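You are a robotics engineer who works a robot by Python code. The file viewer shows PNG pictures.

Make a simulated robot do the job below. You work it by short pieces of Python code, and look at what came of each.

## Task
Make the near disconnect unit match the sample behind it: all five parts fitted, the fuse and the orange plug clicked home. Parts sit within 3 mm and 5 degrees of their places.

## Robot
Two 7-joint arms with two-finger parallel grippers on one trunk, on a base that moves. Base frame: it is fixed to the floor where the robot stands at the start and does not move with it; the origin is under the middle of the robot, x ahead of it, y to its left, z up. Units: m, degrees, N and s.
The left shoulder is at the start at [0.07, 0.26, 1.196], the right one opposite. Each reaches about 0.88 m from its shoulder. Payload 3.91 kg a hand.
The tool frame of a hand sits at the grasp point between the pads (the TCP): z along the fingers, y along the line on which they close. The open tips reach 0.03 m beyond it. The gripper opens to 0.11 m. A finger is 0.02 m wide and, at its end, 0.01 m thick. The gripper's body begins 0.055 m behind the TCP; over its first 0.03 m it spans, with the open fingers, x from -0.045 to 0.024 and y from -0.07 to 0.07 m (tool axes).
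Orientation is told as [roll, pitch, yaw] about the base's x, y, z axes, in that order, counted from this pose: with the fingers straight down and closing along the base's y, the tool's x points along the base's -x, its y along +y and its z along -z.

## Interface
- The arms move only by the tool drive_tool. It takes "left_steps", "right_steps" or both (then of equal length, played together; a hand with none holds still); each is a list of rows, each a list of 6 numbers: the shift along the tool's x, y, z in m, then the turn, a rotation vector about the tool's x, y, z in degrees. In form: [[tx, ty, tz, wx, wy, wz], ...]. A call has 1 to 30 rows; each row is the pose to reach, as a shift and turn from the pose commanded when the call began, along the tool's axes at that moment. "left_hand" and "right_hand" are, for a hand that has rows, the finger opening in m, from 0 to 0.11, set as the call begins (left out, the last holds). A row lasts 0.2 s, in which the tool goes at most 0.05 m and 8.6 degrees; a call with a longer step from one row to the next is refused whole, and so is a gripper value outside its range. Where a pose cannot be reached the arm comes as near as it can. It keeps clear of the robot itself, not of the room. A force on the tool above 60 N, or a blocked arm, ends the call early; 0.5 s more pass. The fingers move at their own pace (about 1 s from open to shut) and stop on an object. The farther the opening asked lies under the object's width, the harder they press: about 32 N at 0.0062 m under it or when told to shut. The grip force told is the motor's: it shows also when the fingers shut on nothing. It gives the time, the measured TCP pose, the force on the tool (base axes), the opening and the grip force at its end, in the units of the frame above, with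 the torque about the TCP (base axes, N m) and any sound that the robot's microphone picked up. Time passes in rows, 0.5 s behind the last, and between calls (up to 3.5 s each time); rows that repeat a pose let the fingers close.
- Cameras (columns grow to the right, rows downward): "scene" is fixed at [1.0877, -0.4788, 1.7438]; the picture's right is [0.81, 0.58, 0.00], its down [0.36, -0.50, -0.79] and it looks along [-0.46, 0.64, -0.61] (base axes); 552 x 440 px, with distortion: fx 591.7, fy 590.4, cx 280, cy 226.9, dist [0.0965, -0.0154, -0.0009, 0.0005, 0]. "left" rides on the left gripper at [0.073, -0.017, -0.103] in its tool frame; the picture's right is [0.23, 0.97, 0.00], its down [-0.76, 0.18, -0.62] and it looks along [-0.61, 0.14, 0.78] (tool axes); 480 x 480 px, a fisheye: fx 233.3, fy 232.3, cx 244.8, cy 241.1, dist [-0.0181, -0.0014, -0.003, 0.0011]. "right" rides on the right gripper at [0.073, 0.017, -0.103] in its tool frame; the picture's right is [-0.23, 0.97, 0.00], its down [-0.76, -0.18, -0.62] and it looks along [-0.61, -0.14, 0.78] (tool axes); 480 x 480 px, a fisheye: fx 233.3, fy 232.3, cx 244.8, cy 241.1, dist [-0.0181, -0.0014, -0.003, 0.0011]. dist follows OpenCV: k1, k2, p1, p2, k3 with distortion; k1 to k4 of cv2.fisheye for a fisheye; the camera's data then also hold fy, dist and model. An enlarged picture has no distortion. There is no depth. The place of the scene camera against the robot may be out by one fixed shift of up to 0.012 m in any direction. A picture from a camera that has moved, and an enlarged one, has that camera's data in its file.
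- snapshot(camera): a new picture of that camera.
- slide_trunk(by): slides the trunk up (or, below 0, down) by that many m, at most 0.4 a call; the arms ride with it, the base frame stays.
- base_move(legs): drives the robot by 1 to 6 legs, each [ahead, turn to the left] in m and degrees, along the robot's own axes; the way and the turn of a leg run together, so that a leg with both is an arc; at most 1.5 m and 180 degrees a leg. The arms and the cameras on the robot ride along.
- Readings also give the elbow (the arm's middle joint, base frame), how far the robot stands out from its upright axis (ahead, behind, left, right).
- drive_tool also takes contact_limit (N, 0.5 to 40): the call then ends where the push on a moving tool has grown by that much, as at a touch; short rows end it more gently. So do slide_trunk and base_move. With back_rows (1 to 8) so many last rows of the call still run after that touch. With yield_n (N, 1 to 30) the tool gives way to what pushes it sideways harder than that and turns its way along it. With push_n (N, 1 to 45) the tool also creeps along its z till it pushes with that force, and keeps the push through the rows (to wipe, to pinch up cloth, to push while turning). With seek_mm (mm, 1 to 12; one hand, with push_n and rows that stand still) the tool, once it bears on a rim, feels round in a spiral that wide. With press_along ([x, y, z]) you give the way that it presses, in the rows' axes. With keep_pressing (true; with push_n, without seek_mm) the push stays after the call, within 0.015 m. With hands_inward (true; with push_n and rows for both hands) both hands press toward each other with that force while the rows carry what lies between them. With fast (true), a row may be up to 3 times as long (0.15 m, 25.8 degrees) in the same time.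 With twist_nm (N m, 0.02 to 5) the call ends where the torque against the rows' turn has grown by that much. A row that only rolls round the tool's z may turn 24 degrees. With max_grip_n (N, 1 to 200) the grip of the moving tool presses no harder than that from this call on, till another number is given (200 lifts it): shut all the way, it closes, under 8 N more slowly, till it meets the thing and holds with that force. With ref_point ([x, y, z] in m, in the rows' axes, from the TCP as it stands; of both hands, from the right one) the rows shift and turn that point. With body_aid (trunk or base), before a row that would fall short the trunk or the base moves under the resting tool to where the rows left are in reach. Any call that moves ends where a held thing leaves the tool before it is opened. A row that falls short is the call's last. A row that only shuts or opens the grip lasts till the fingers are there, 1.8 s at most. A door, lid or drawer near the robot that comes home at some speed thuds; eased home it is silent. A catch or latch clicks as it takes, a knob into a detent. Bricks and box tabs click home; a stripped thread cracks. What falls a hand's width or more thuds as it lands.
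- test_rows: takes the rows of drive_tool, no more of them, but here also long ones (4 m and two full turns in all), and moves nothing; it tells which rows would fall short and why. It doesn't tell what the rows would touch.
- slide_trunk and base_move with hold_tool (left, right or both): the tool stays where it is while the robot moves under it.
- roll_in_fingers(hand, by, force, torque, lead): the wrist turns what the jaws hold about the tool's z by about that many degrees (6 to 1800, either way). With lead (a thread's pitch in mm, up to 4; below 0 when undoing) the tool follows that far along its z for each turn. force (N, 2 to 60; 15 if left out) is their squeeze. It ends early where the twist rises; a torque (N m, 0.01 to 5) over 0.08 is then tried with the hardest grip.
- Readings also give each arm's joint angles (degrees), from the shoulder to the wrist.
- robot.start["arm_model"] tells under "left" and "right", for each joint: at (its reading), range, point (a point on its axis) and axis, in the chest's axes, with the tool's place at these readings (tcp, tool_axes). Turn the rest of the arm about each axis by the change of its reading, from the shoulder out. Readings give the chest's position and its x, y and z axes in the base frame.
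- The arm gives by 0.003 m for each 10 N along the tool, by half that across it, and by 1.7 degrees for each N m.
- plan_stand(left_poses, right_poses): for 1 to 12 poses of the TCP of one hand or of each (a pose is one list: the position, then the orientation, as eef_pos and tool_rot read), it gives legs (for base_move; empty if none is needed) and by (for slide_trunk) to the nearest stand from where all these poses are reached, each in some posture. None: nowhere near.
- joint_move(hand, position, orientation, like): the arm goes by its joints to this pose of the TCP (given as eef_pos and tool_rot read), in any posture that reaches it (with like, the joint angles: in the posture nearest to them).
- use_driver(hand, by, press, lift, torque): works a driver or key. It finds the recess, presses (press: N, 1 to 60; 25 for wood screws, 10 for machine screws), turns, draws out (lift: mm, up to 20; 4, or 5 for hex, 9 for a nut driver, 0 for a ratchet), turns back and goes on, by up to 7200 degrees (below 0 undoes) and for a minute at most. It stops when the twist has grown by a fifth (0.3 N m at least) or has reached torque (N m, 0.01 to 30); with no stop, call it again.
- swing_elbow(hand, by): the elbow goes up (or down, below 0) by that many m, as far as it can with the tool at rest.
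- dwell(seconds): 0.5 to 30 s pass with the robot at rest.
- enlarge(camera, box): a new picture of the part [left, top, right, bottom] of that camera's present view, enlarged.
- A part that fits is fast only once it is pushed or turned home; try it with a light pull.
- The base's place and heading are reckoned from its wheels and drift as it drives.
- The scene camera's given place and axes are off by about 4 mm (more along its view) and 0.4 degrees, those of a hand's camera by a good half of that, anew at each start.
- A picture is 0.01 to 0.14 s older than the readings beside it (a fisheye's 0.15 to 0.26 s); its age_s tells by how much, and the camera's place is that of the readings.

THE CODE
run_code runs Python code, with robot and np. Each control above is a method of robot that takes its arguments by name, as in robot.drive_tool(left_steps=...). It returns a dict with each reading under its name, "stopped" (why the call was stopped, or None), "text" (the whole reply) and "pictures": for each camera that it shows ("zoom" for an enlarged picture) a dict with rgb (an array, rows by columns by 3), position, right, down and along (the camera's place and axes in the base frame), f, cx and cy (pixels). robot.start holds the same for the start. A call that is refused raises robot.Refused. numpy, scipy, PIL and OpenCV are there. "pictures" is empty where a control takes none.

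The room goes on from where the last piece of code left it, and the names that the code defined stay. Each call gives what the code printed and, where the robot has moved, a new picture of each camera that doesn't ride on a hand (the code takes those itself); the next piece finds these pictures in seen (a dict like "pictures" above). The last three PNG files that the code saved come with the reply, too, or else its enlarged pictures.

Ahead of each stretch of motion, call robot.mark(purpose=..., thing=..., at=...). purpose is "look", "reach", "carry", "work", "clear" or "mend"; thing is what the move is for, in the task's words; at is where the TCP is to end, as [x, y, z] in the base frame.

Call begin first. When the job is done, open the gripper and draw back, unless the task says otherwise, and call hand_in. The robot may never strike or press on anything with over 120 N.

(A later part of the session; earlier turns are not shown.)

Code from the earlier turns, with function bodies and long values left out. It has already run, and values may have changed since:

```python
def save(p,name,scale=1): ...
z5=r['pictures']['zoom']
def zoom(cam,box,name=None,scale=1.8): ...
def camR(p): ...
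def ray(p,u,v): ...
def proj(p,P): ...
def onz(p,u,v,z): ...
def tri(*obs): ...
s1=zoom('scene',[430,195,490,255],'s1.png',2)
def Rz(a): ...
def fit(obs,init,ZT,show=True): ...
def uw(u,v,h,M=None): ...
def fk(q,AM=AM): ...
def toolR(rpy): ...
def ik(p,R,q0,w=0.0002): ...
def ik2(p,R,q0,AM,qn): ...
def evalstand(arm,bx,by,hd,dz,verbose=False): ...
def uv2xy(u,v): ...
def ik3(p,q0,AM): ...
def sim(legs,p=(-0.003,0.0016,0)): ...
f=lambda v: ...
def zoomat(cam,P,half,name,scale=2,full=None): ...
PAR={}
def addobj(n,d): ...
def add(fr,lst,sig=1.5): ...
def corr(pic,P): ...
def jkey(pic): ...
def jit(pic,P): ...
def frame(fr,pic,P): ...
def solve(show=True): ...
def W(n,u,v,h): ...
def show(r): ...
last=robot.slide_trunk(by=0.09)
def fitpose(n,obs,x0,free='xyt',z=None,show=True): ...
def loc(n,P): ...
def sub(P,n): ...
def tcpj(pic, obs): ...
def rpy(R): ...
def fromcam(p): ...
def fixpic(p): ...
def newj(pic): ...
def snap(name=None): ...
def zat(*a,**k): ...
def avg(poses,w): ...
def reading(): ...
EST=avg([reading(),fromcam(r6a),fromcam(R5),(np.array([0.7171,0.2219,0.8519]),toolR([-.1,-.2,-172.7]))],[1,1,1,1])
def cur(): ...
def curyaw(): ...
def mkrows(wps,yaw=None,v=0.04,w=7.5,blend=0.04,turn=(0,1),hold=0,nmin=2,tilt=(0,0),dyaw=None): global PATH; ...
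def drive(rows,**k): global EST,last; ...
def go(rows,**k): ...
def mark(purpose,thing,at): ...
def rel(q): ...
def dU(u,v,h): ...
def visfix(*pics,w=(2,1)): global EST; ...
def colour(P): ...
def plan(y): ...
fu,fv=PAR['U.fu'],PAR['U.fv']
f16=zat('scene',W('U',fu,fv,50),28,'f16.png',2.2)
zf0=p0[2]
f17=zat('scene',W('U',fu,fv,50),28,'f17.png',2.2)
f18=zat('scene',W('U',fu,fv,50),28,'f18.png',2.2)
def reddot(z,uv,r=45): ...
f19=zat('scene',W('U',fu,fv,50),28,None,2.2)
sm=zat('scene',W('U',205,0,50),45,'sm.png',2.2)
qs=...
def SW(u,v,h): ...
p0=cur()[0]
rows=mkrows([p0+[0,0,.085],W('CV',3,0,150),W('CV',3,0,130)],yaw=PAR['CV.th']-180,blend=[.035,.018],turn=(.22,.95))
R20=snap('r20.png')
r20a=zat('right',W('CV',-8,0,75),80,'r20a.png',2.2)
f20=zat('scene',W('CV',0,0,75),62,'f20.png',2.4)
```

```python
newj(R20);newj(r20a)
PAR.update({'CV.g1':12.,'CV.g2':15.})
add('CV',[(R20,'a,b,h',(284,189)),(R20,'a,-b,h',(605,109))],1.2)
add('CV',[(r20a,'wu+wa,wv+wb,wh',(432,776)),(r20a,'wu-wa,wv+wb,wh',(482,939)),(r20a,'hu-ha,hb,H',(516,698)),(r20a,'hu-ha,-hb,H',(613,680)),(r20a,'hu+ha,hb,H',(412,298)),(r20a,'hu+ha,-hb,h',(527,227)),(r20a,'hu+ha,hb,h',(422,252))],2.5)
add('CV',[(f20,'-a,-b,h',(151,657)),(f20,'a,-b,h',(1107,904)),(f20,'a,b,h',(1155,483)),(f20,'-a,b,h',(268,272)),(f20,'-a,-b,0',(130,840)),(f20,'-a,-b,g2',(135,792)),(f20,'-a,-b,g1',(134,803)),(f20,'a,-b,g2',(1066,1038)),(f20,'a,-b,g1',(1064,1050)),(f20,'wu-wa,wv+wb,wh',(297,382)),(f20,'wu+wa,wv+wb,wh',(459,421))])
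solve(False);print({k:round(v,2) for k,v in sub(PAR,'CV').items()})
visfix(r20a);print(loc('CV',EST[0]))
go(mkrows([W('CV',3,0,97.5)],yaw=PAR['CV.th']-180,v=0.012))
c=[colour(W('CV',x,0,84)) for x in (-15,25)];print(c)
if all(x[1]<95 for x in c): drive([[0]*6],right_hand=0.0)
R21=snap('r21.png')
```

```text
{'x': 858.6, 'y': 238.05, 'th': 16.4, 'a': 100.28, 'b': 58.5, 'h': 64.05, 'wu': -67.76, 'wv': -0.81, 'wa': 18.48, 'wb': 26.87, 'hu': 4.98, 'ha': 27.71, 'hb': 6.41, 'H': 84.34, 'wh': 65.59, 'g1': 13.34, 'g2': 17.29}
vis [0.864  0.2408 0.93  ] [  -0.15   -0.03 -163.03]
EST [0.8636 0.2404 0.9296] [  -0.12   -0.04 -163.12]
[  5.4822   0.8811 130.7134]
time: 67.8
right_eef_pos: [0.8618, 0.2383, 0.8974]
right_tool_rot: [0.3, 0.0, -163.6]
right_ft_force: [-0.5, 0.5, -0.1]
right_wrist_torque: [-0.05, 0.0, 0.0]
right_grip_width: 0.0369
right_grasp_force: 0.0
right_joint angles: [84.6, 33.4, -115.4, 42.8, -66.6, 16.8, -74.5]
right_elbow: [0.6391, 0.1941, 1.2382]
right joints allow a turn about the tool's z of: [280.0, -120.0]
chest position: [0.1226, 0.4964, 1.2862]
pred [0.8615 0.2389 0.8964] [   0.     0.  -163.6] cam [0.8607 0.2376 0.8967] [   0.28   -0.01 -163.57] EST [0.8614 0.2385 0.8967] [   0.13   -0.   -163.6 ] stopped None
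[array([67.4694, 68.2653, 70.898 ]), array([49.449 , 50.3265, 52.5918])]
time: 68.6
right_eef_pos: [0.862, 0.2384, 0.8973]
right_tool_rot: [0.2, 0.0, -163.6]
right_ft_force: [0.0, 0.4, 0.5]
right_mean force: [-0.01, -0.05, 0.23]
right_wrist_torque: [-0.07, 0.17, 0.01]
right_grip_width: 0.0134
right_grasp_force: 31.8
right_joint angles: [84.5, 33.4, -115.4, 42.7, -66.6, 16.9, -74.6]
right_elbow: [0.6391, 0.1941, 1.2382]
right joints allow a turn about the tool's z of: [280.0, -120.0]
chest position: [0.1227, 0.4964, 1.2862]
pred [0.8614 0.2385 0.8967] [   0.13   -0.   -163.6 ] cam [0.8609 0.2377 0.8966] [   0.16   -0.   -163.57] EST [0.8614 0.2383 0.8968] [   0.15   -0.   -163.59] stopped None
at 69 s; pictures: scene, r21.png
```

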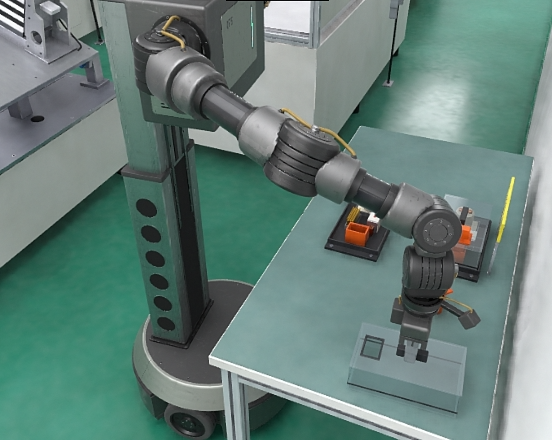

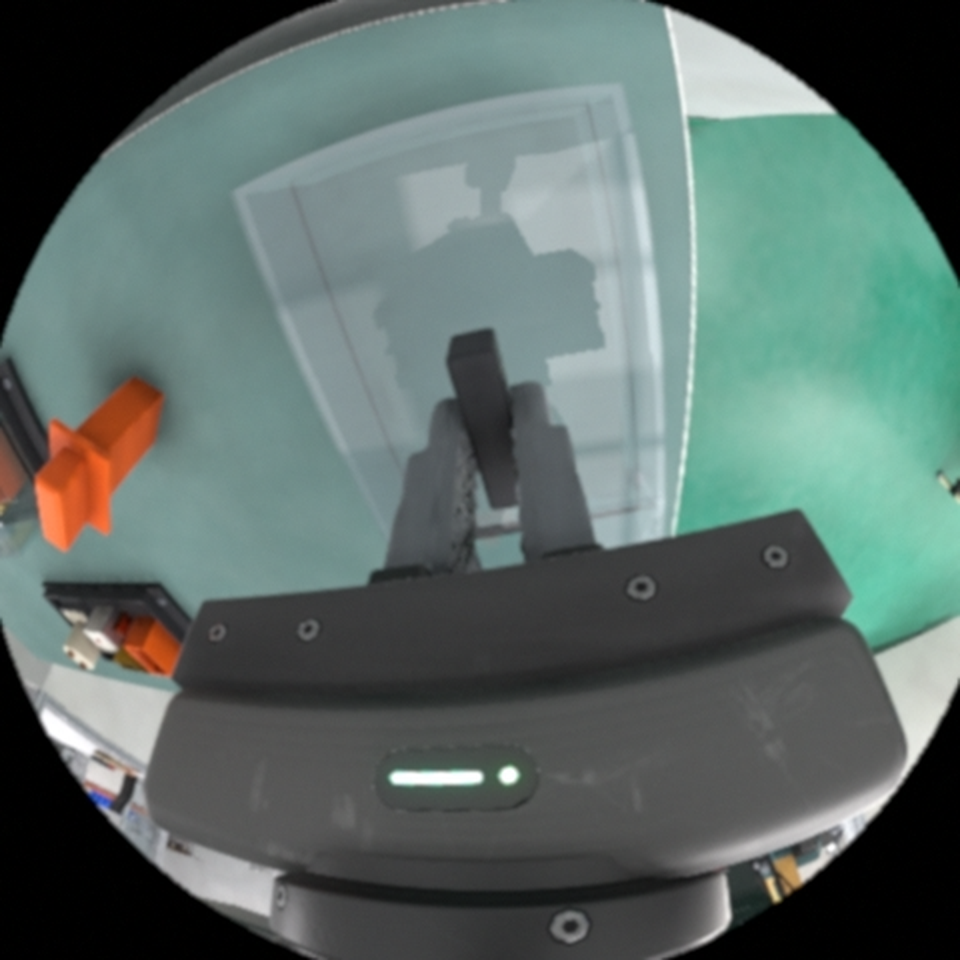

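```python
p0=cur()[0]
yawV=curyaw()+(PAR['U.th']+90-PAR['CV.th'])
rows=mkrows([p0+[-.005,0,.05],np.array([.63,.33,W('U',0,0,180)[2]]),W('U',1,2.5,180),W('U',1,2.5,97.5+28)],yaw=yawV,blend=[.035,.12,.014],turn=(.15,.72),v=0.036)
pl=W('PL',0,0,0)
for p in PATH:
    l=(pl-p[:3])@Rz(p[3]+180)*1000+[3,0,0]
    d=np.hypot(max(abs(l[0])-101,0),max(abs(l[1])-59,0))-37
    print(loc('U',p[:3]).round(0),round(p[3]),round(d))
print(robot.test_rows(right_steps=rows)['text'])
```

```text
[ 210. -432.   98.] -164 111
[ 210. -432.  101.] -164 111
[ 209. -432.  109.] -164 111
[ 207. -431.  123.] -164 110
[ 198. -426.  140.] -163 104
[ 180. -414.  152.] -160 87
[ 154. -396.  156.] -153 56
[ 126. -377.  160.] -146 29
[  98. -358.  165.] -139 35
[  72. -337.  169.] -131 50
[  48. -313.  173.] -124 48
[  29. -285.  176.] -117 46
[  15. -254.  178.] -109 66
[   6. -221.  179.] -102 98
[   2. -187.  180.] -95 120
[   2. -153.  180.] -87 128
[   2. -119.  180.] -81 125
[  2. -85. 180.] -78 124
[  1. -51. 180.] -78 134
[  1. -19. 180.] -78 149
[  1.   2. 171.] -78 162
[  1.   3. 151.] -78 162
[  1.   3. 137.] -78 162
[  1.   3. 128.] -78 162
[  1.   3. 125.] -78 162
every row is in reach
at 69 s; pictures: scene
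```

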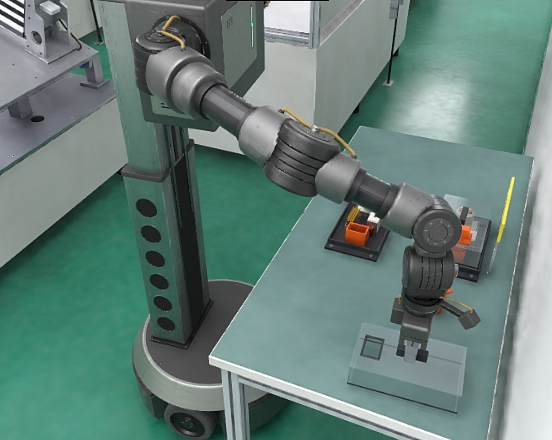

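```python
mark('carry','clear cover',W('U',0,3,105))
rows=mkrows([p0+[-.005,0,.05],np.array([.64,.285,W('U',0,0,180)[2]]),W('U',1,2.5,180),W('U',1,2.5,97.5+28)],yaw=yawV,blend=[.035,.12,.014],turn=(.17,.72),v=0.036)
go(rows)
R22=snap('r22.png')
r22a=zat('right',W('U',0,88,25),85,'r22a.png',2.2)
f22=zat('scene',W('U',0,-45,40),35,'f22.png',2.4)
```

```text
time: 74.1
right_eef_pos: [0.5668, 0.6201, 0.9239]
right_tool_rot: [0.2, 0.2, -78.5]
right_ft_force: [0.2, 0.1, -2.3]
right_wrist_torque: [-0.04, 0.02, 0.02]
right_grip_width: 0.0134
right_grasp_force: 32.2
right_joint angles: [90.8, 0.6, -112.3, 95.2, -67.4, -1.3, -79.5]
right_elbow: [0.6225, 0.4068, 1.2837]
right joints allow a turn about the tool's z of: [250.0, -100.0]
chest position: [0.1228, 0.4956, 1.2874]
pred [0.5664 0.6195 0.9244] [  0.     0.   -77.93] cam [0.567  0.6197 0.9248] [  0.     0.33 -78.39] EST [0.5666 0.6197 0.9244] [  0.04   0.12 -78.16] stopped None
r22a.png (480, 480, 3) 183.4 393.1 393.1 0.79 times; it has an f, cx and cy of it
f22.png (443, 552, 3) 3741.9 -228.6 239.6 6.32 times; it has an f, cx and cy of it
at 74 s; pictures: scene, r22.png, r22a.png, f22.png
```

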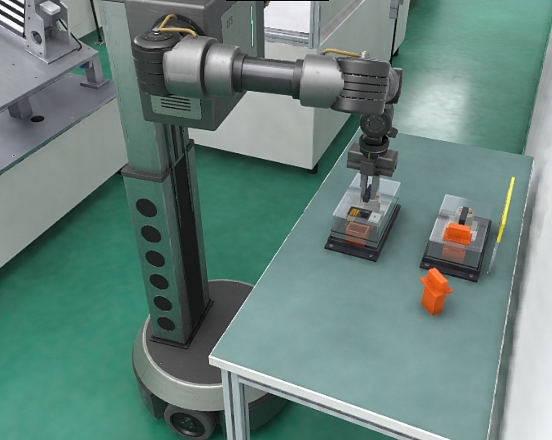

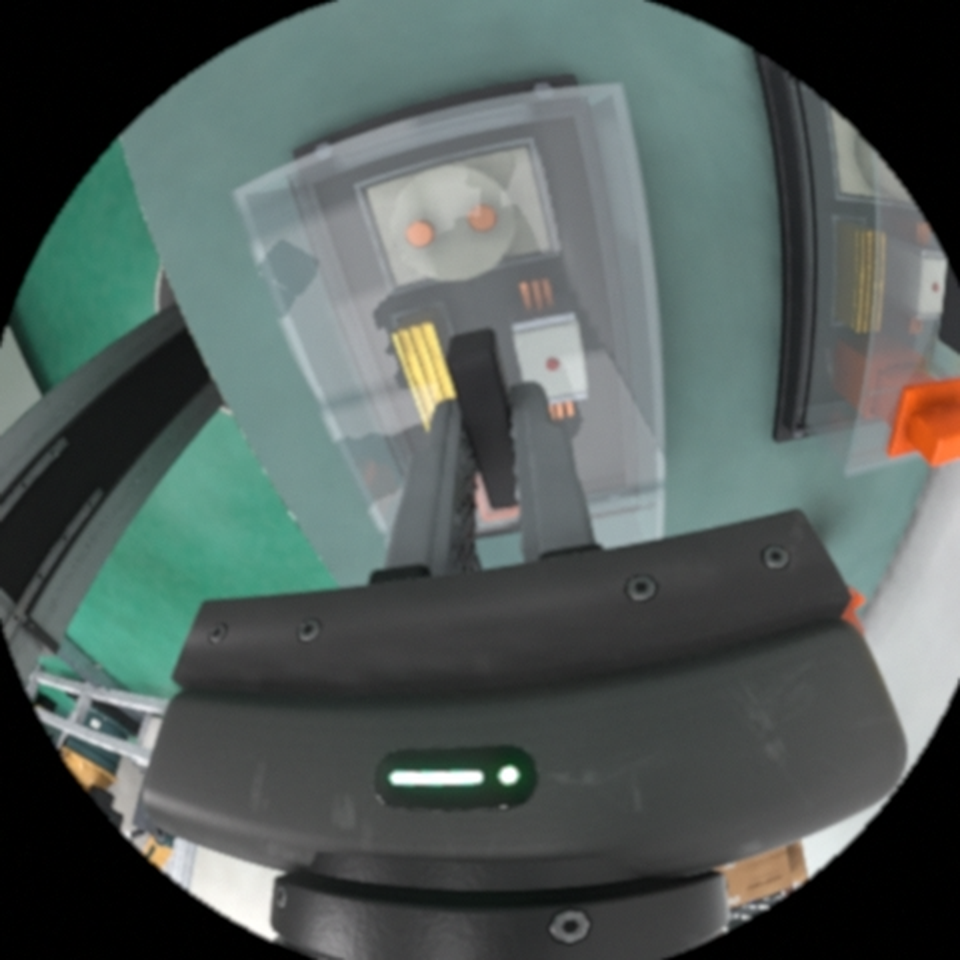

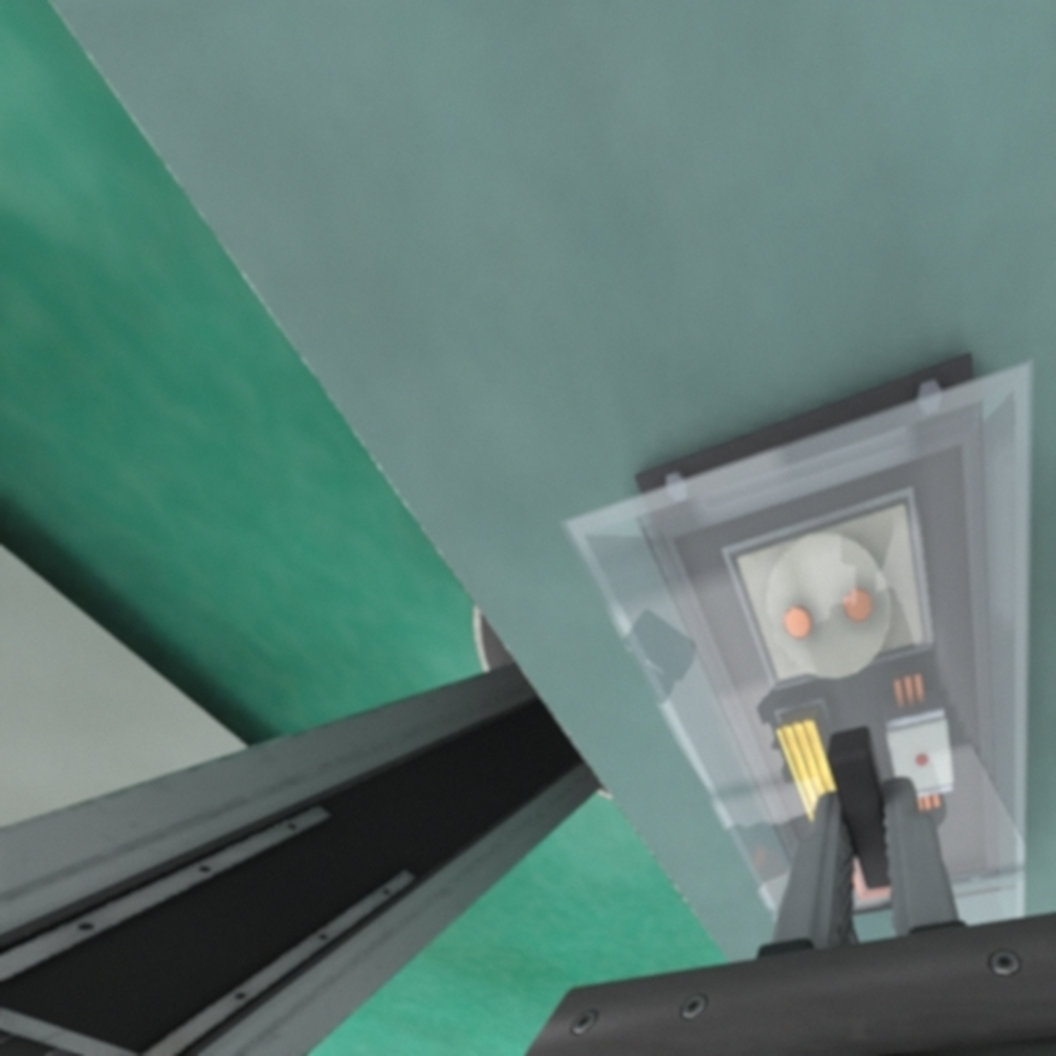

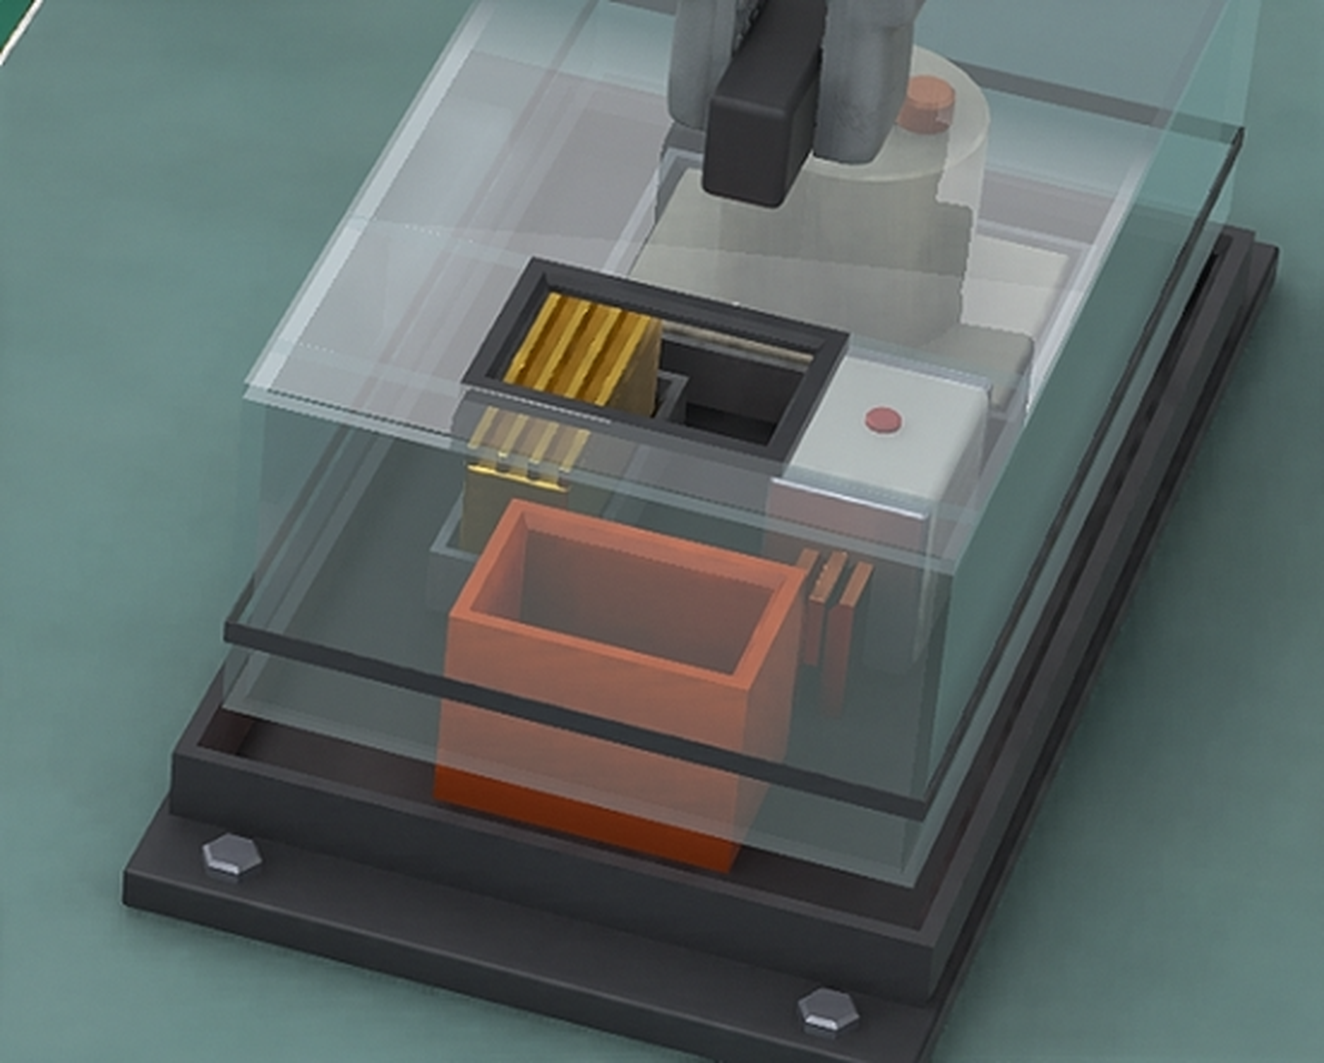

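```python
def zbox(cam,box,name,scale=2.2):
    z=zoom(cam,box,name,scale);z['cam']=cam
    z['tcp']=np.array(last['right_eef_pos']);z['rot']=np.array(last['right_tool_rot']);z['w']=last['right_grip_width'];return fixpic(z)
r22b=zbox('right',[108,62,208,150],'r22b.png')
r22c=zbox('right',[235,32,320,135],'r22c.png')
f22b=zat('scene',W('U',0,90,65),28,'f22b.png',2.2)
```

```text
r22b.png (480, 480, 3) 605.9 569.7 733.5 2.60 times; it has an f, cx and cy of it
r22c.png (480, 480, 3) 535.3 122.9 744.3 2.29 times; it has an f, cx and cy of it
f22b.png (443, 552, 3) 4680.0 -472.5 528.8 7.91 times; it has an f, cx and cy of it
at 74 s; pictures: r22b.png, r22c.png, f22b.png
```

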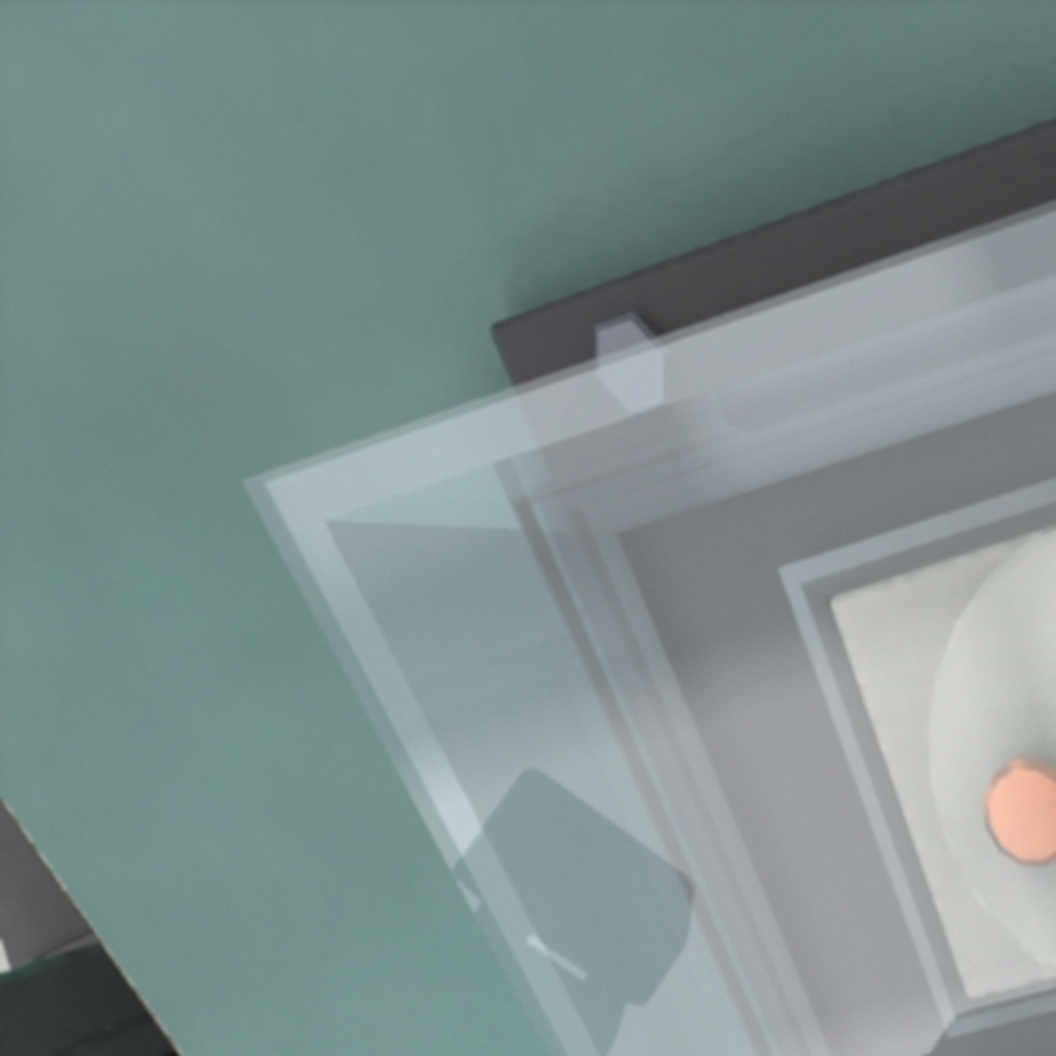

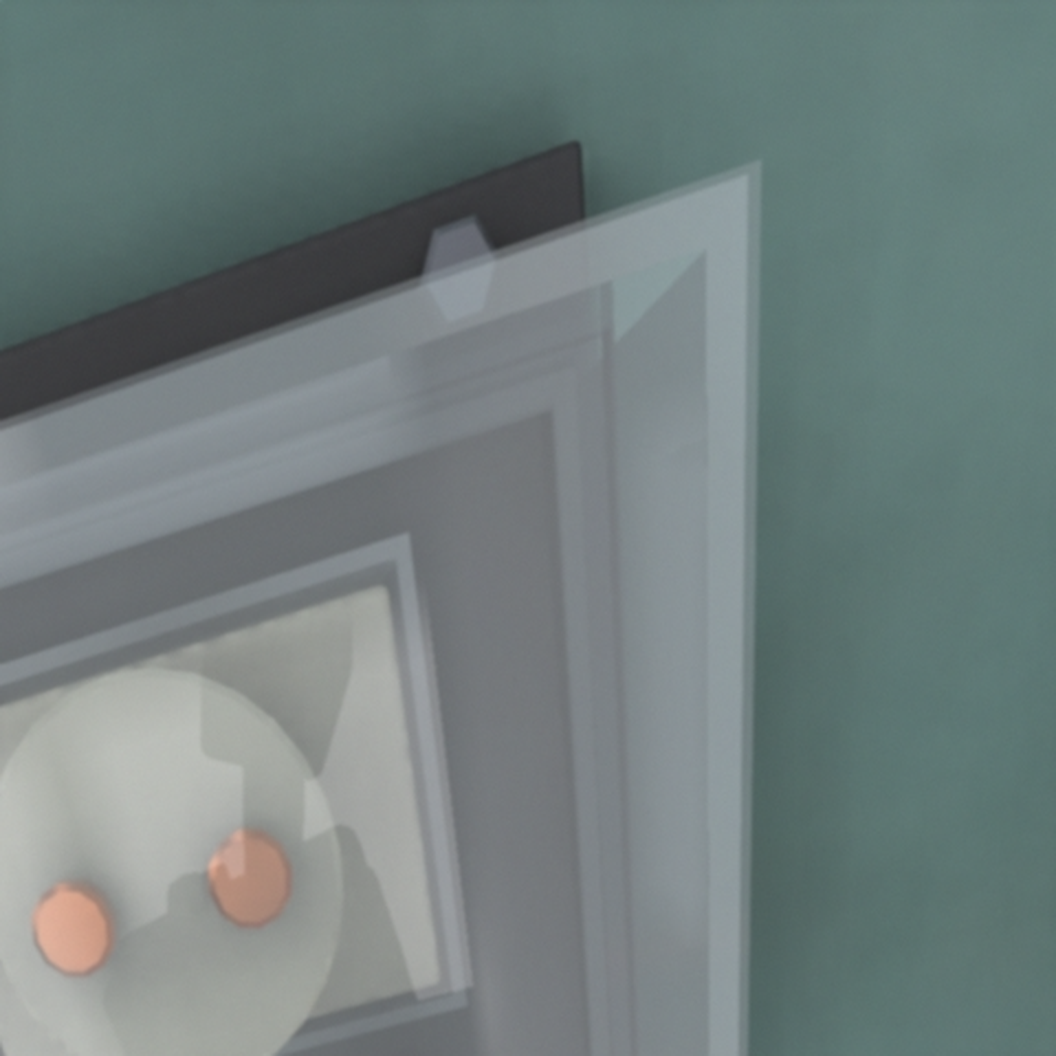

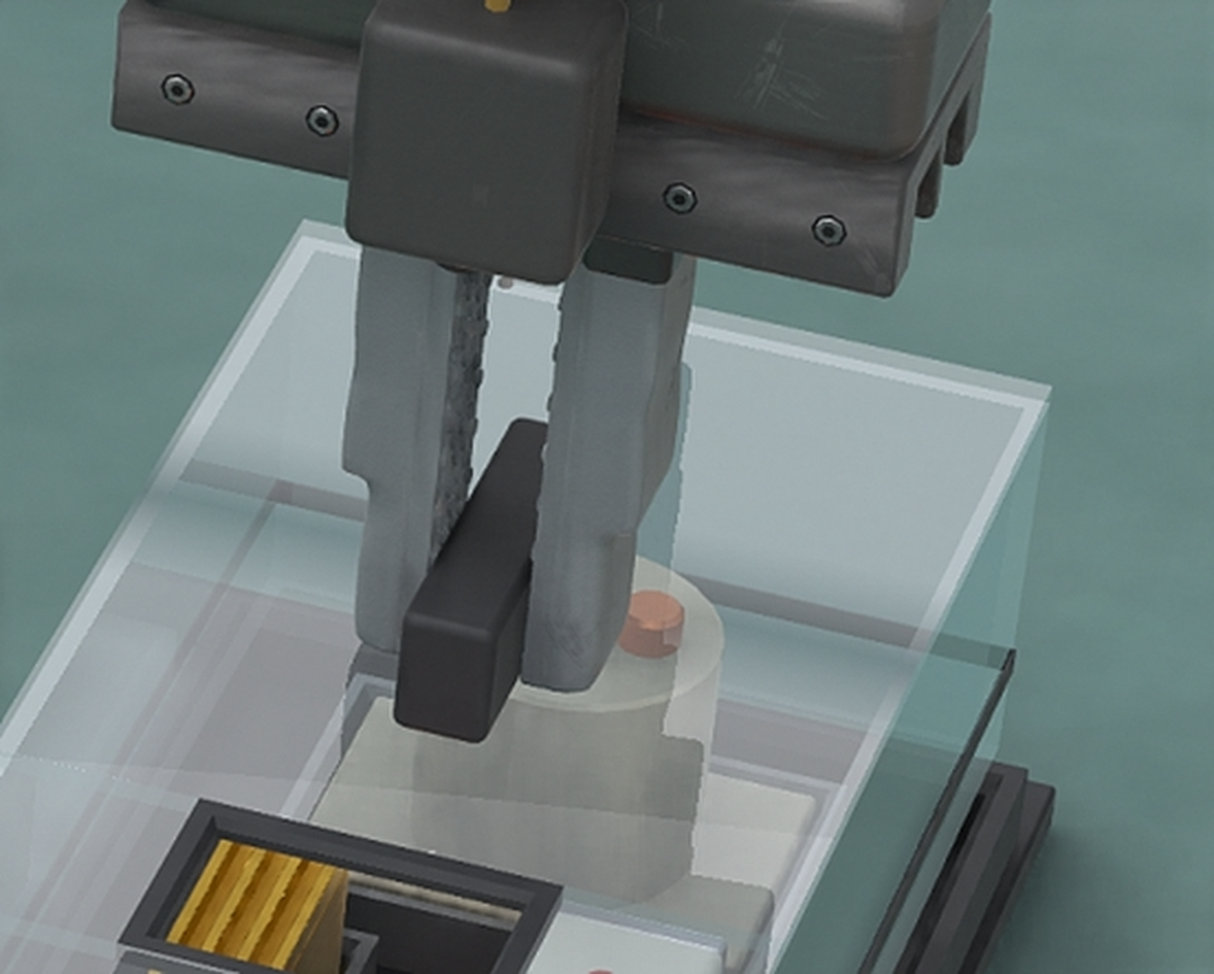

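```python
newj(r22b);newj(f22b)
add('U',[(r22b,'-bu,bv,bh',(629,366)),(r22b,'cu-ca,cv+cb,ch',(778,569)),(r22c,'bu,bv,bh',(459,269)),(r22c,'cu+ca,cv+cb,ch',(410,533)),(r22c,'cu+ca,cv-cb,ch',(471,1003)),(r22b,'cu-ca,cv-cb,ch',(948,1038))],2)
add('U',[(f22,'-bu,-bv,bh',(231,852)),(f22,'bu,-bv,bh',(828,1009)),(f22,'-ru,-rv,rh',(173,752)),(f22,'ru,-rv,rh',(935,947)),(f22,'ru,rv,rh',(1256,232))])
add('T',[(f22b,'-bx,-b1,bz',(177,89)),(f22b,'-bx,-b2,bz',(322,120)),(f22b,'-bx,b2,bz',(680,198)),(f22b,'-bx,b1,bz',(829,230))],1.2)
solve(False)
o1=[(r22b,'a,b,h',(242,482)),(r22c,'a,-b,h',(762,158))]
o2=[(f22,'-a,b,h',(245,383)),(f22,'-a,-b,h',(955,560)),(f22,'-a,b,0',(220,706)),(f22,'-a,-b,0',(913,888)),(f22,'-a,b,g2',(225,622)),(f22,'-a,b,g1',(224,640)),(f22,'-a,-b,g2',(924,803)),(f22,'-a,-b,g1',(922,821)),(f22,'a,-b,g2',(1244,128)),(f22b,'a,b,h',(302,219)),(f22b,'a,-b,h',(1053,386))]
P0=(.566,.617,102)
rel(fitpose('CV',o1+o2,P0,'xyztab'));q=fitpose('CV',o1+o2,P0,'xyzt');l=rel(q)
for h in (27,28): rel(fitpose('CV',o2,P0,'xyt',z=W('U',0,0,h)[2]))
print('tcp in unit',loc('U',EST[0]),[loc('U',frame('T',p,PAR)[0]) for p in (r22b,f22b)],[rpy(frame('T',p,PAR)[1]) for p in (r22b,f22b)])
print([loc('U',onz(corr(f22,PAR),*uv,q['z']/1000+.0656)).round(1) for uv in [(461,385),(531,256),(850,333),(786,462)]])
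```

```text
CV {'x': 566.37, 'y': 618.46, 'z': 826.53, 't': 101.6, 'a': 0.34, 'b': 0.26} res [ 0.  1. -1. -0. -5.  5.  1.  7. -1. -4.  2. -4. -0. -3. -1. -2.  2. -3.  1. -1.  1. -4. -1.  2.  2.  4.]
  in unit [ 0.63  1.58 27.49] angle 89.54
CV {'x': 566.57, 'y': 618.16, 'z': 826.54, 't': 101.6, 'a': 0, 'b': 0} res [ 5. -0. -4.  0. -5.  2.  1.  2. -0. -5.  3. -7. -0. -4. -0. -3.  2. -6.  2. -5.  1. -1. -1.  7.  1.  6.]
  in unit [ 0.77  1.24 27.5 ] angle 89.55
CV {'x': 566.4, 'y': 618.44, 'z': np.float64(826.04), 't': 101.62, 'a': 0, 'b': 0} res [-5.  4.  1.  3. -0. -4.  2. -6. -0. -3. -0. -2.  2. -5.  2. -3.  0.  1. -2.  8.  0.  7.]
  in unit [ 0.66  1.55 27.  ] angle 89.57
CV {'x': 566.96, 'y': 617.23, 'z': np.float64(827.04), 't': 101.63, 'a': 0, 'b': 0} res [-6.  3.  1.  3. -1. -3.  3. -5. -1. -3. -1. -2.  2. -5.  2. -3.  1.  0. -2.  7.  1.  7.]
  in unit [ 0.96  0.25 28.  ] angle 89.57
tcp in unit [  1.1292   2.7347 125.3237] [array([  0.8114,   3.3295, 123.9106]), array([  1.4683,   2.8123, 124.6026])] [array([  0.0096,   0.2716, -78.4457]), array([  0.1478,   0.2148, -78.5062])]
[array([-25.6, -87.1,  93.1]), array([-25.9, -49.3,  93.1]), array([ 27.3, -49.8,  93.1]), array([ 27.5, -86.8,  93.1])]
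at 74 s; pictures: none, as the robot has not moved
```

```python
p0=cur()[0];zc0=p0[2];e=rpy(EST[1])
rows=mkrows([p0+dU(-.6,-.9,-3),p0+dU(-.6,-.9,-22)],yaw=curyaw()+.42,v=0.0035,blend=.002,turn=(0,.35),tilt=(e[0]-.12,e[1]-.12))
go(rows,contact_limit=7)
print('down',(zc0-EST[0][2])*1000)
f23=zat('scene',W('U',0,-45,40),35,'f23.png',2.4)
```

```text
time: 76.6
right_eef_pos: [0.5657, 0.6194, 0.9049]
right_tool_rot: [0.1, 0.0, -77.8]
right_ft_force: [0.8, -0.9, 1.0]
right_wrist_torque: [0.07, 0.23, 0.0]
right_grip_width: 0.0134
right_grasp_force: 31.8
right_joint angles: [88.8, 0.0, -113.7, 93.2, -66.4, -2.5, -81.3]
right_elbow: [0.6178, 0.4129, 1.2662]
right joints allow a turn about the tool's z of: [260.0, -100.0]
chest position: [0.1224, 0.4955, 1.2873]
stopped in row 9 (right hand): the force on the tool changed by as much as was asked; the commanded pose now lies on the row's line, as far along as the tool got
pred [0.5662 0.6187 0.9024] [ -0.08  -0.   -77.74] cam [0.5665 0.6187 0.9054] [  0.05   0.07 -77.84] EST [0.5661 0.619  0.9051] [  0.08   0.03 -77.82] stopped stopped in row 9 (right hand): the force on the tool changed by as much as was asked; the commanded pose now lies on the row's line, as far along as the tool got
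down 19.2187855159508
f23.png (443, 552, 3) 3741.9 -228.6 239.6 6.32 times; it has an f, cx and cy of it
at 77 s; pictures: scene, f23.png
```

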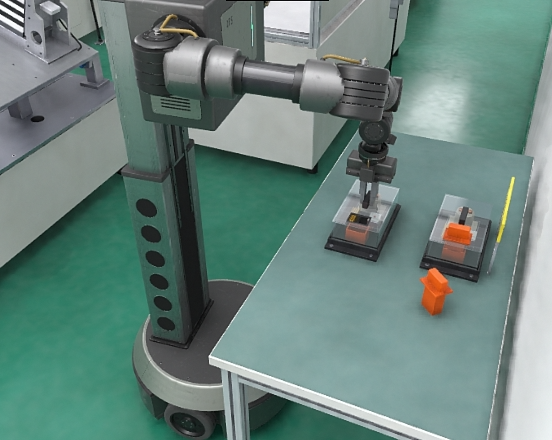

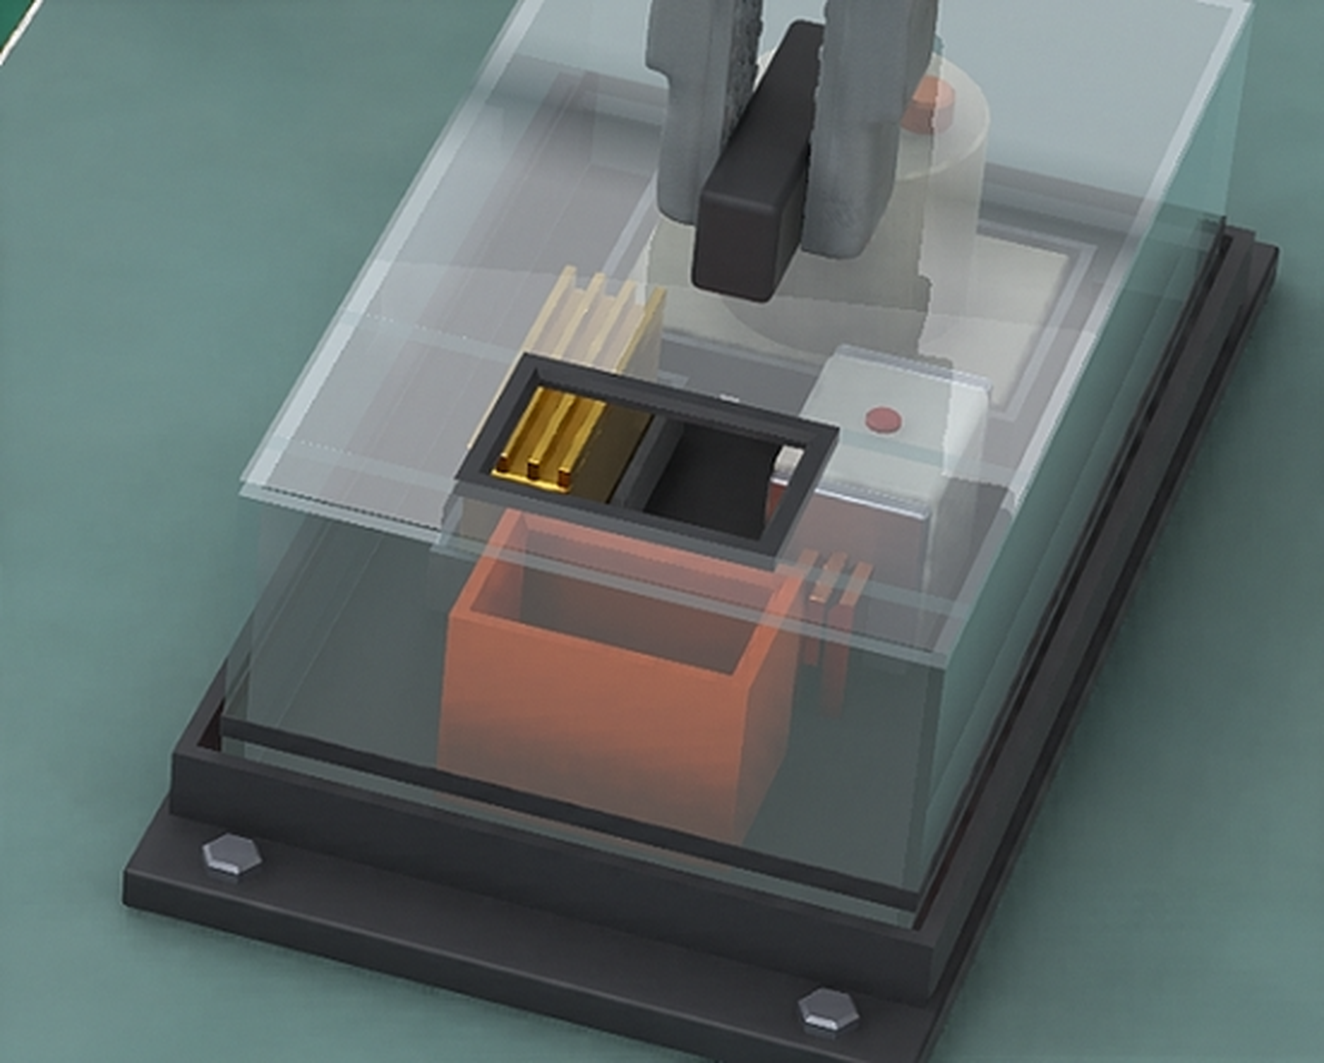

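```python
o2=[(f23,'-a,b,h',(240,481)),(f23,'-a,-b,h',(946,657)),(f23,'-a,b,g2',(221,716)),(f23,'-a,b,g1',(220,734)),(f23,'-a,-b,g2',(917,895)),(f23,'-a,-b,g1',(915,912)),(f23,'a,-b,g2',(1227,216))]
rel(fitpose('CV',o2,P0,'xyt',z=W('U',0,0,7.5)[2]))
p0=cur()[0]
mark('clear','clear cover',p0+[0,0,.045])
drive([[0]*6],right_hand=0.036)
p0=cur()[0]
mark('reach','orange plug',W('PL',0,0,102.5))
rows=mkrows([p0+[0,0,.05],W('PL',0,0,157),W('PL',0,0,140)],yaw=PAR['PL.th']-180,blend=[.02,.015],turn=(.2,1),w=8.3)
print(len(rows),PATH[[4,5,6,-3,-1]])
go(rows)
r24a=zat('right',W('PL',0,0,70),72,'r24a.png',2.2)
f24=zat('scene',W('PL',0,0,105),48,'f24.png',2.4)
```

```text
CV {'x': 566.18, 'y': 618.73, 'z': np.float64(806.54), 't': 101.96, 'a': 0, 'b': 0} res [-4.  4.  1.  4.  0. -2.  0. -1.  1. -4.  1. -2.  1.  1.]
  in unit [0.51 1.88 7.5 ] angle 89.9
time: 77.5
right_eef_pos: [0.5673, 0.6198, 0.9039]
right_tool_rot: [0.0, 0.0, -77.8]
right_ft_force: [0.3, 0.2, 0.3]
right_mean force: [0.22, -0.68, 0.27]
right_wrist_torque: [0.01, 0.01, -0.01]
right_grip_width: 0.0364
right_grasp_force: 0.1
right_joint angles: [88.8, -0.1, -113.7, 93.1, -66.4, -2.5, -81.3]
right_elbow: [0.6216, 0.4144, 1.2649]
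right joints allow a turn about the tool's z of: [260.0, -100.0]
chest position: [0.1226, 0.4957, 1.2874]
pred [0.5661 0.619  0.9051] [  0.08   0.03 -77.82] cam [0.5665 0.6199 0.9045] [  0.06   0.03 -77.93] EST [0.5665 0.6194 0.9047] [  0.06   0.03 -77.84] stopped None
24 [[   0.5665    0.6194    0.9319  -77.8413]
 [   0.5687    0.6179    0.9467  -77.8981]
 [   0.5819    0.6089    0.9548  -79.8893]
 [   0.8247    0.4437    0.9458 -205.8479]
 [   0.8251    0.4434    0.939  -211.5368]]
time: 82.6
right_eef_pos: [0.8269, 0.446, 0.9392]
right_tool_rot: [0.1, -0.1, 148.5]
right_ft_force: [0.1, 0.3, -0.2]
right_wrist_torque: [-0.03, 0.02, 0.01]
right_grip_width: 0.0364
right_grasp_force: 0.1
right_joint angles: [88.4, 17.2, -110.1, 50.7, -73.0, 11.8, -5.2]
right_elbow: [0.6465, 0.3019, 1.2672]
right joints allow a turn about the tool's z of: [180.0, -190.0]
chest position: [0.1225, 0.496, 1.2874]
pred [0.8251 0.4434 0.939 ] [  0.     0.   148.46] cam [0.8254 0.445  0.9388] [  0.18  -0.15 148.43] EST [0.8256 0.4443 0.939 ] [  0.06  -0.06 148.46] stopped None
r24a.png (480, 480, 3) 660.1 231.7 440.9 2.83 times; it has an f, cx and cy of it
f24.png (443, 552, 3) 2739.0 -448.5 13.1 4.63 times; it has an f, cx and cy of it
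at 83 s; pictures: scene, r24a.png, f24.png
```

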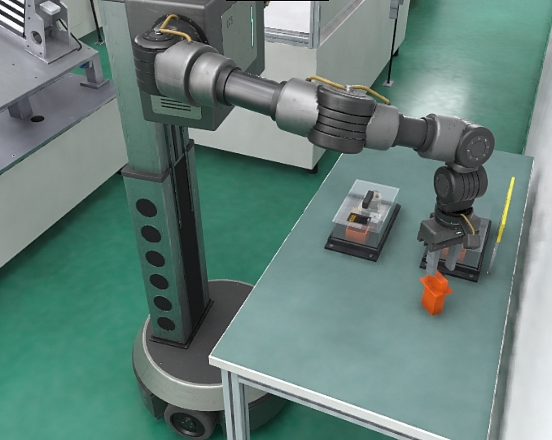

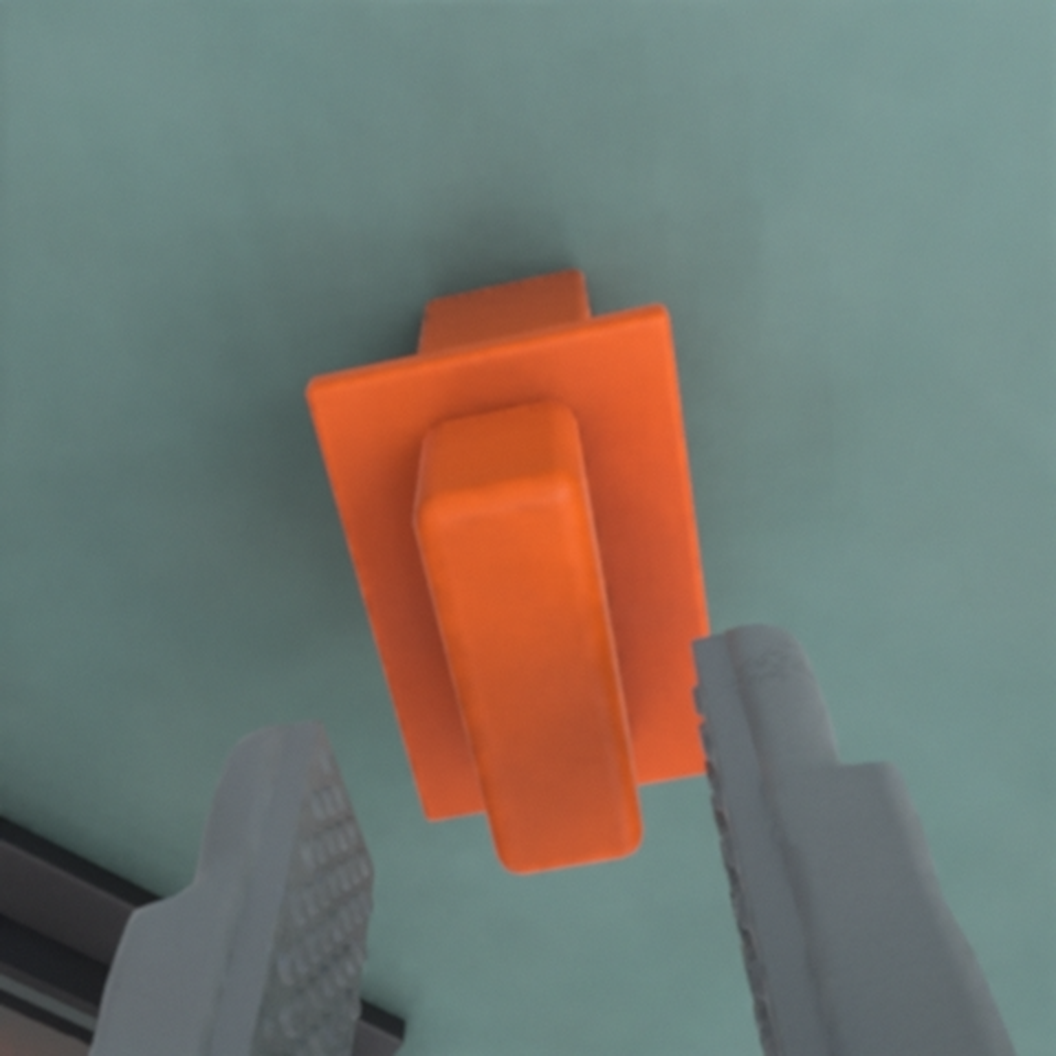

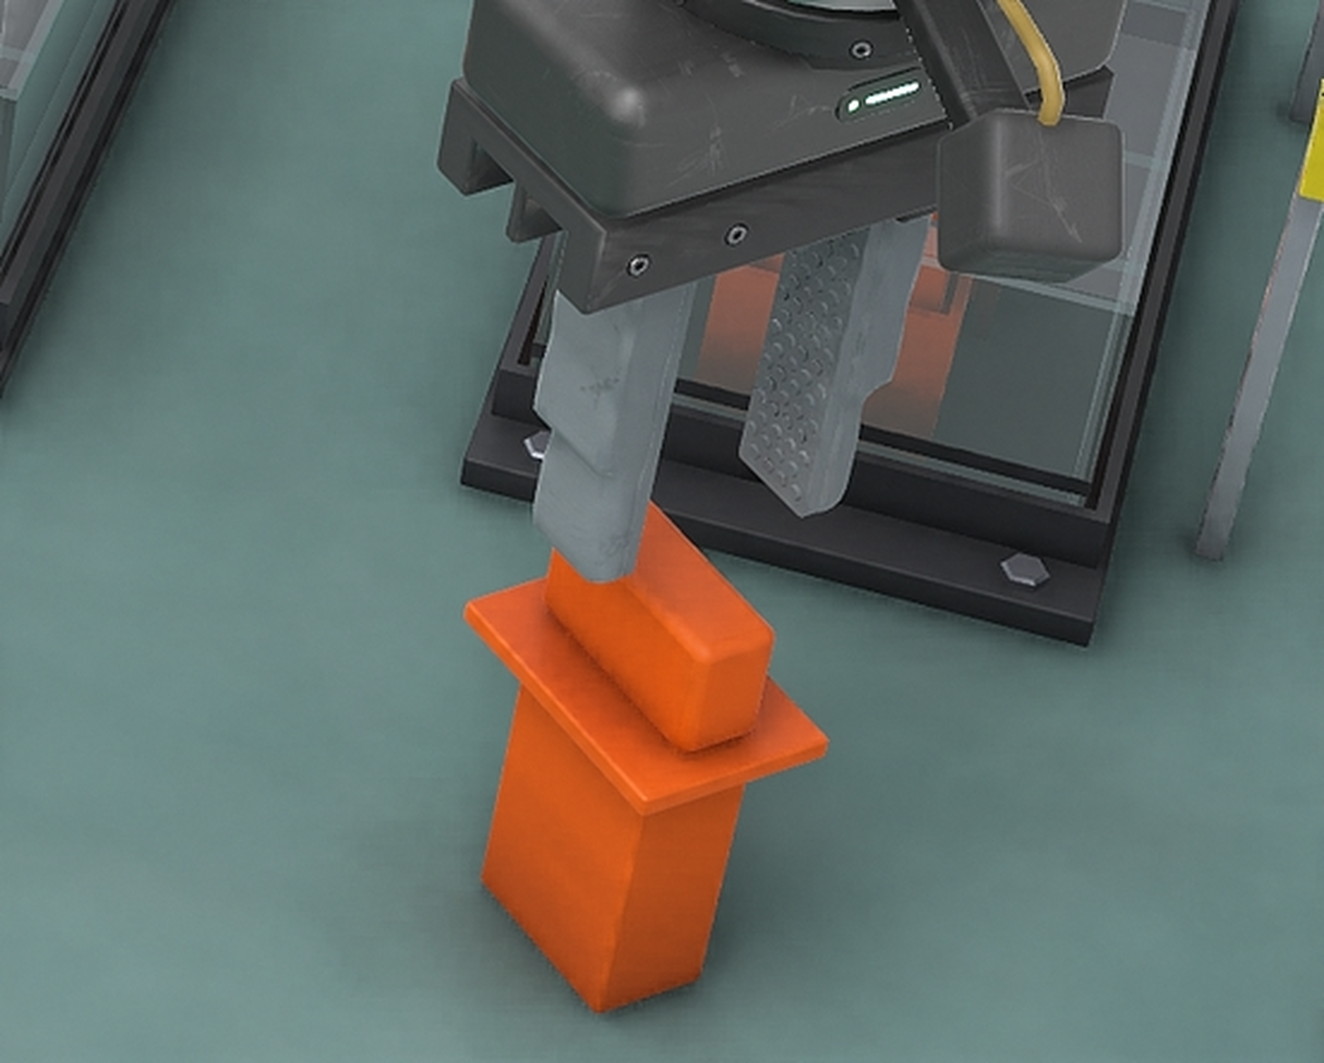

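```python
newj(r24a);newj(f24)
add('PL',[(r24a,'fa,fb,f2',(304,388)),(r24a,'fa,-fb,f2',(669,310)),(r24a,'-fa,fb,f2',(427,823)),(r24a,'a,b,0',(427,300)),(r24a,'a,-b,0',(583,267))],2)
add('PL',[(r24a,'-ha,hb,H',(505,875)),(r24a,'-ha,-hb,H',(643,852))],4)
add('PL',[(f24,'-fa,-fb,f2',(464,602)),(f24,'fa,-fb,f2',(646,800)),(f24,'fa,fb,f2',(830,738)),(f24,'fa,-fb,f1',(644,817)),(f24,'-a,-b,0',(480,880)),(f24,'a,-b,0',(598,1016)),(f24,'a,b,0',(701,979))])
add('T',[(f24,'bx,b1,bz',(638,265)),(f24,'bx,b2,bz',(736,234))],1.2);add('T',[(f24,'-a,-w-g,L',(738,453)),(f24,'a,-w-g,L',(802,519))],2.5)
solve(False);print({k:round(v,2) for k,v in sub(PAR,'PL').items()})
visfix(r24a,f24);print(loc('PL',EST[0]))
go(mkrows([W('PL',0,0,103)],yaw=PAR['PL.th']-180,v=0.012))
c=[colour(W('PL',x,0,96)) for x in (-15,15)];print(c)
if all(x[0]>x[2]+60 for x in c): drive([[0]*6],right_hand=0.0)
r25a=zat('right',W('PL',0,0,70),80,'r25a.png',2.2)
f25=zat('scene',W('PL',0,0,70),38,'f25.png',2.4)
```

```text
{'x': 825.35, 'y': 443.16, 'th': -32.12, 'fa': 29.8, 'fb': 20.99, 'f1': 66.19, 'f2': 70.53, 'a': 20.12, 'b': 12.21, 'ha': 23.07, 'hb': 8.24, 'H': 96.94}
vis [0.8256 0.4453 0.9383] [ -0.01  -0.05 148.8 ]
vis [0.8259 0.4452 0.9385] [  0.07  -0.12 148.51]
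EST [0.8257 0.445  0.9386] [  0.03  -0.07 148.64]
[ -0.7317   1.7394 139.4693]
time: 84.0
right_eef_pos: [0.8255, 0.4428, 0.9029]
right_tool_rot: [0.2, -0.1, 148.1]
right_ft_force: [0.2, -0.4, 0.2]
right_wrist_torque: [0.03, -0.03, -0.02]
right_grip_width: 0.0364
right_grasp_force: 0.1
right_joint angles: [84.7, 16.1, -111.1, 47.1, -69.9, 11.4, -6.3]
right_elbow: [0.6437, 0.312, 1.2439]
right joints allow a turn about the tool's z of: [190.0, -190.0]
chest position: [0.1228, 0.496, 1.2874]
pred [0.8253 0.4432 0.9021] [  0.     0.   147.88] cam [0.8259 0.4425 0.9015] [  0.15  -0.19 148.01] EST [0.8255 0.4429 0.9021] [  0.08  -0.06 147.96] stopped None
[array([175.5306,  81.2857,  51.3061]), array([175.7143,  74.1837,  34.6531])]
time: 84.8
right_eef_pos: [0.8255, 0.4429, 0.9028]
right_tool_rot: [0.2, -0.2, 147.6]
right_ft_force: [0.3, -0.1, -0.4]
right_mean force: [0.39, 0.22, 0.09]
right_wrist_torque: [-0.02, -0.02, 0.0]
right_grip_width: 0.0177
right_grasp_force: 32.0
right_joint angles: [84.7, 16.0, -111.0, 46.9, -70.0, 11.3, -6.0]
right_elbow: [0.6437, 0.3114, 1.2389]
right joints allow a turn about the tool's z of: [190.0, -190.0]
chest position: [0.1226, 0.4957, 1.2874]
pred [0.8255 0.4429 0.9021] [  0.08  -0.06 147.96] cam [0.826  0.4428 0.9021] [  0.26  -0.12 147.59] EST [0.8256 0.4429 0.9023] [  0.15  -0.11 147.8 ] stopped None
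r25a.png (480, 480, 3) 607.7 235.9 351.3 2.60 times; it has an f, cx and cy of it
f25.png (443, 552, 3) 3457.5 -627.7 -111.1 5.84 times; it has an f, cx and cy of it
at 85 s; pictures: scene, r25a.png, f25.png
```

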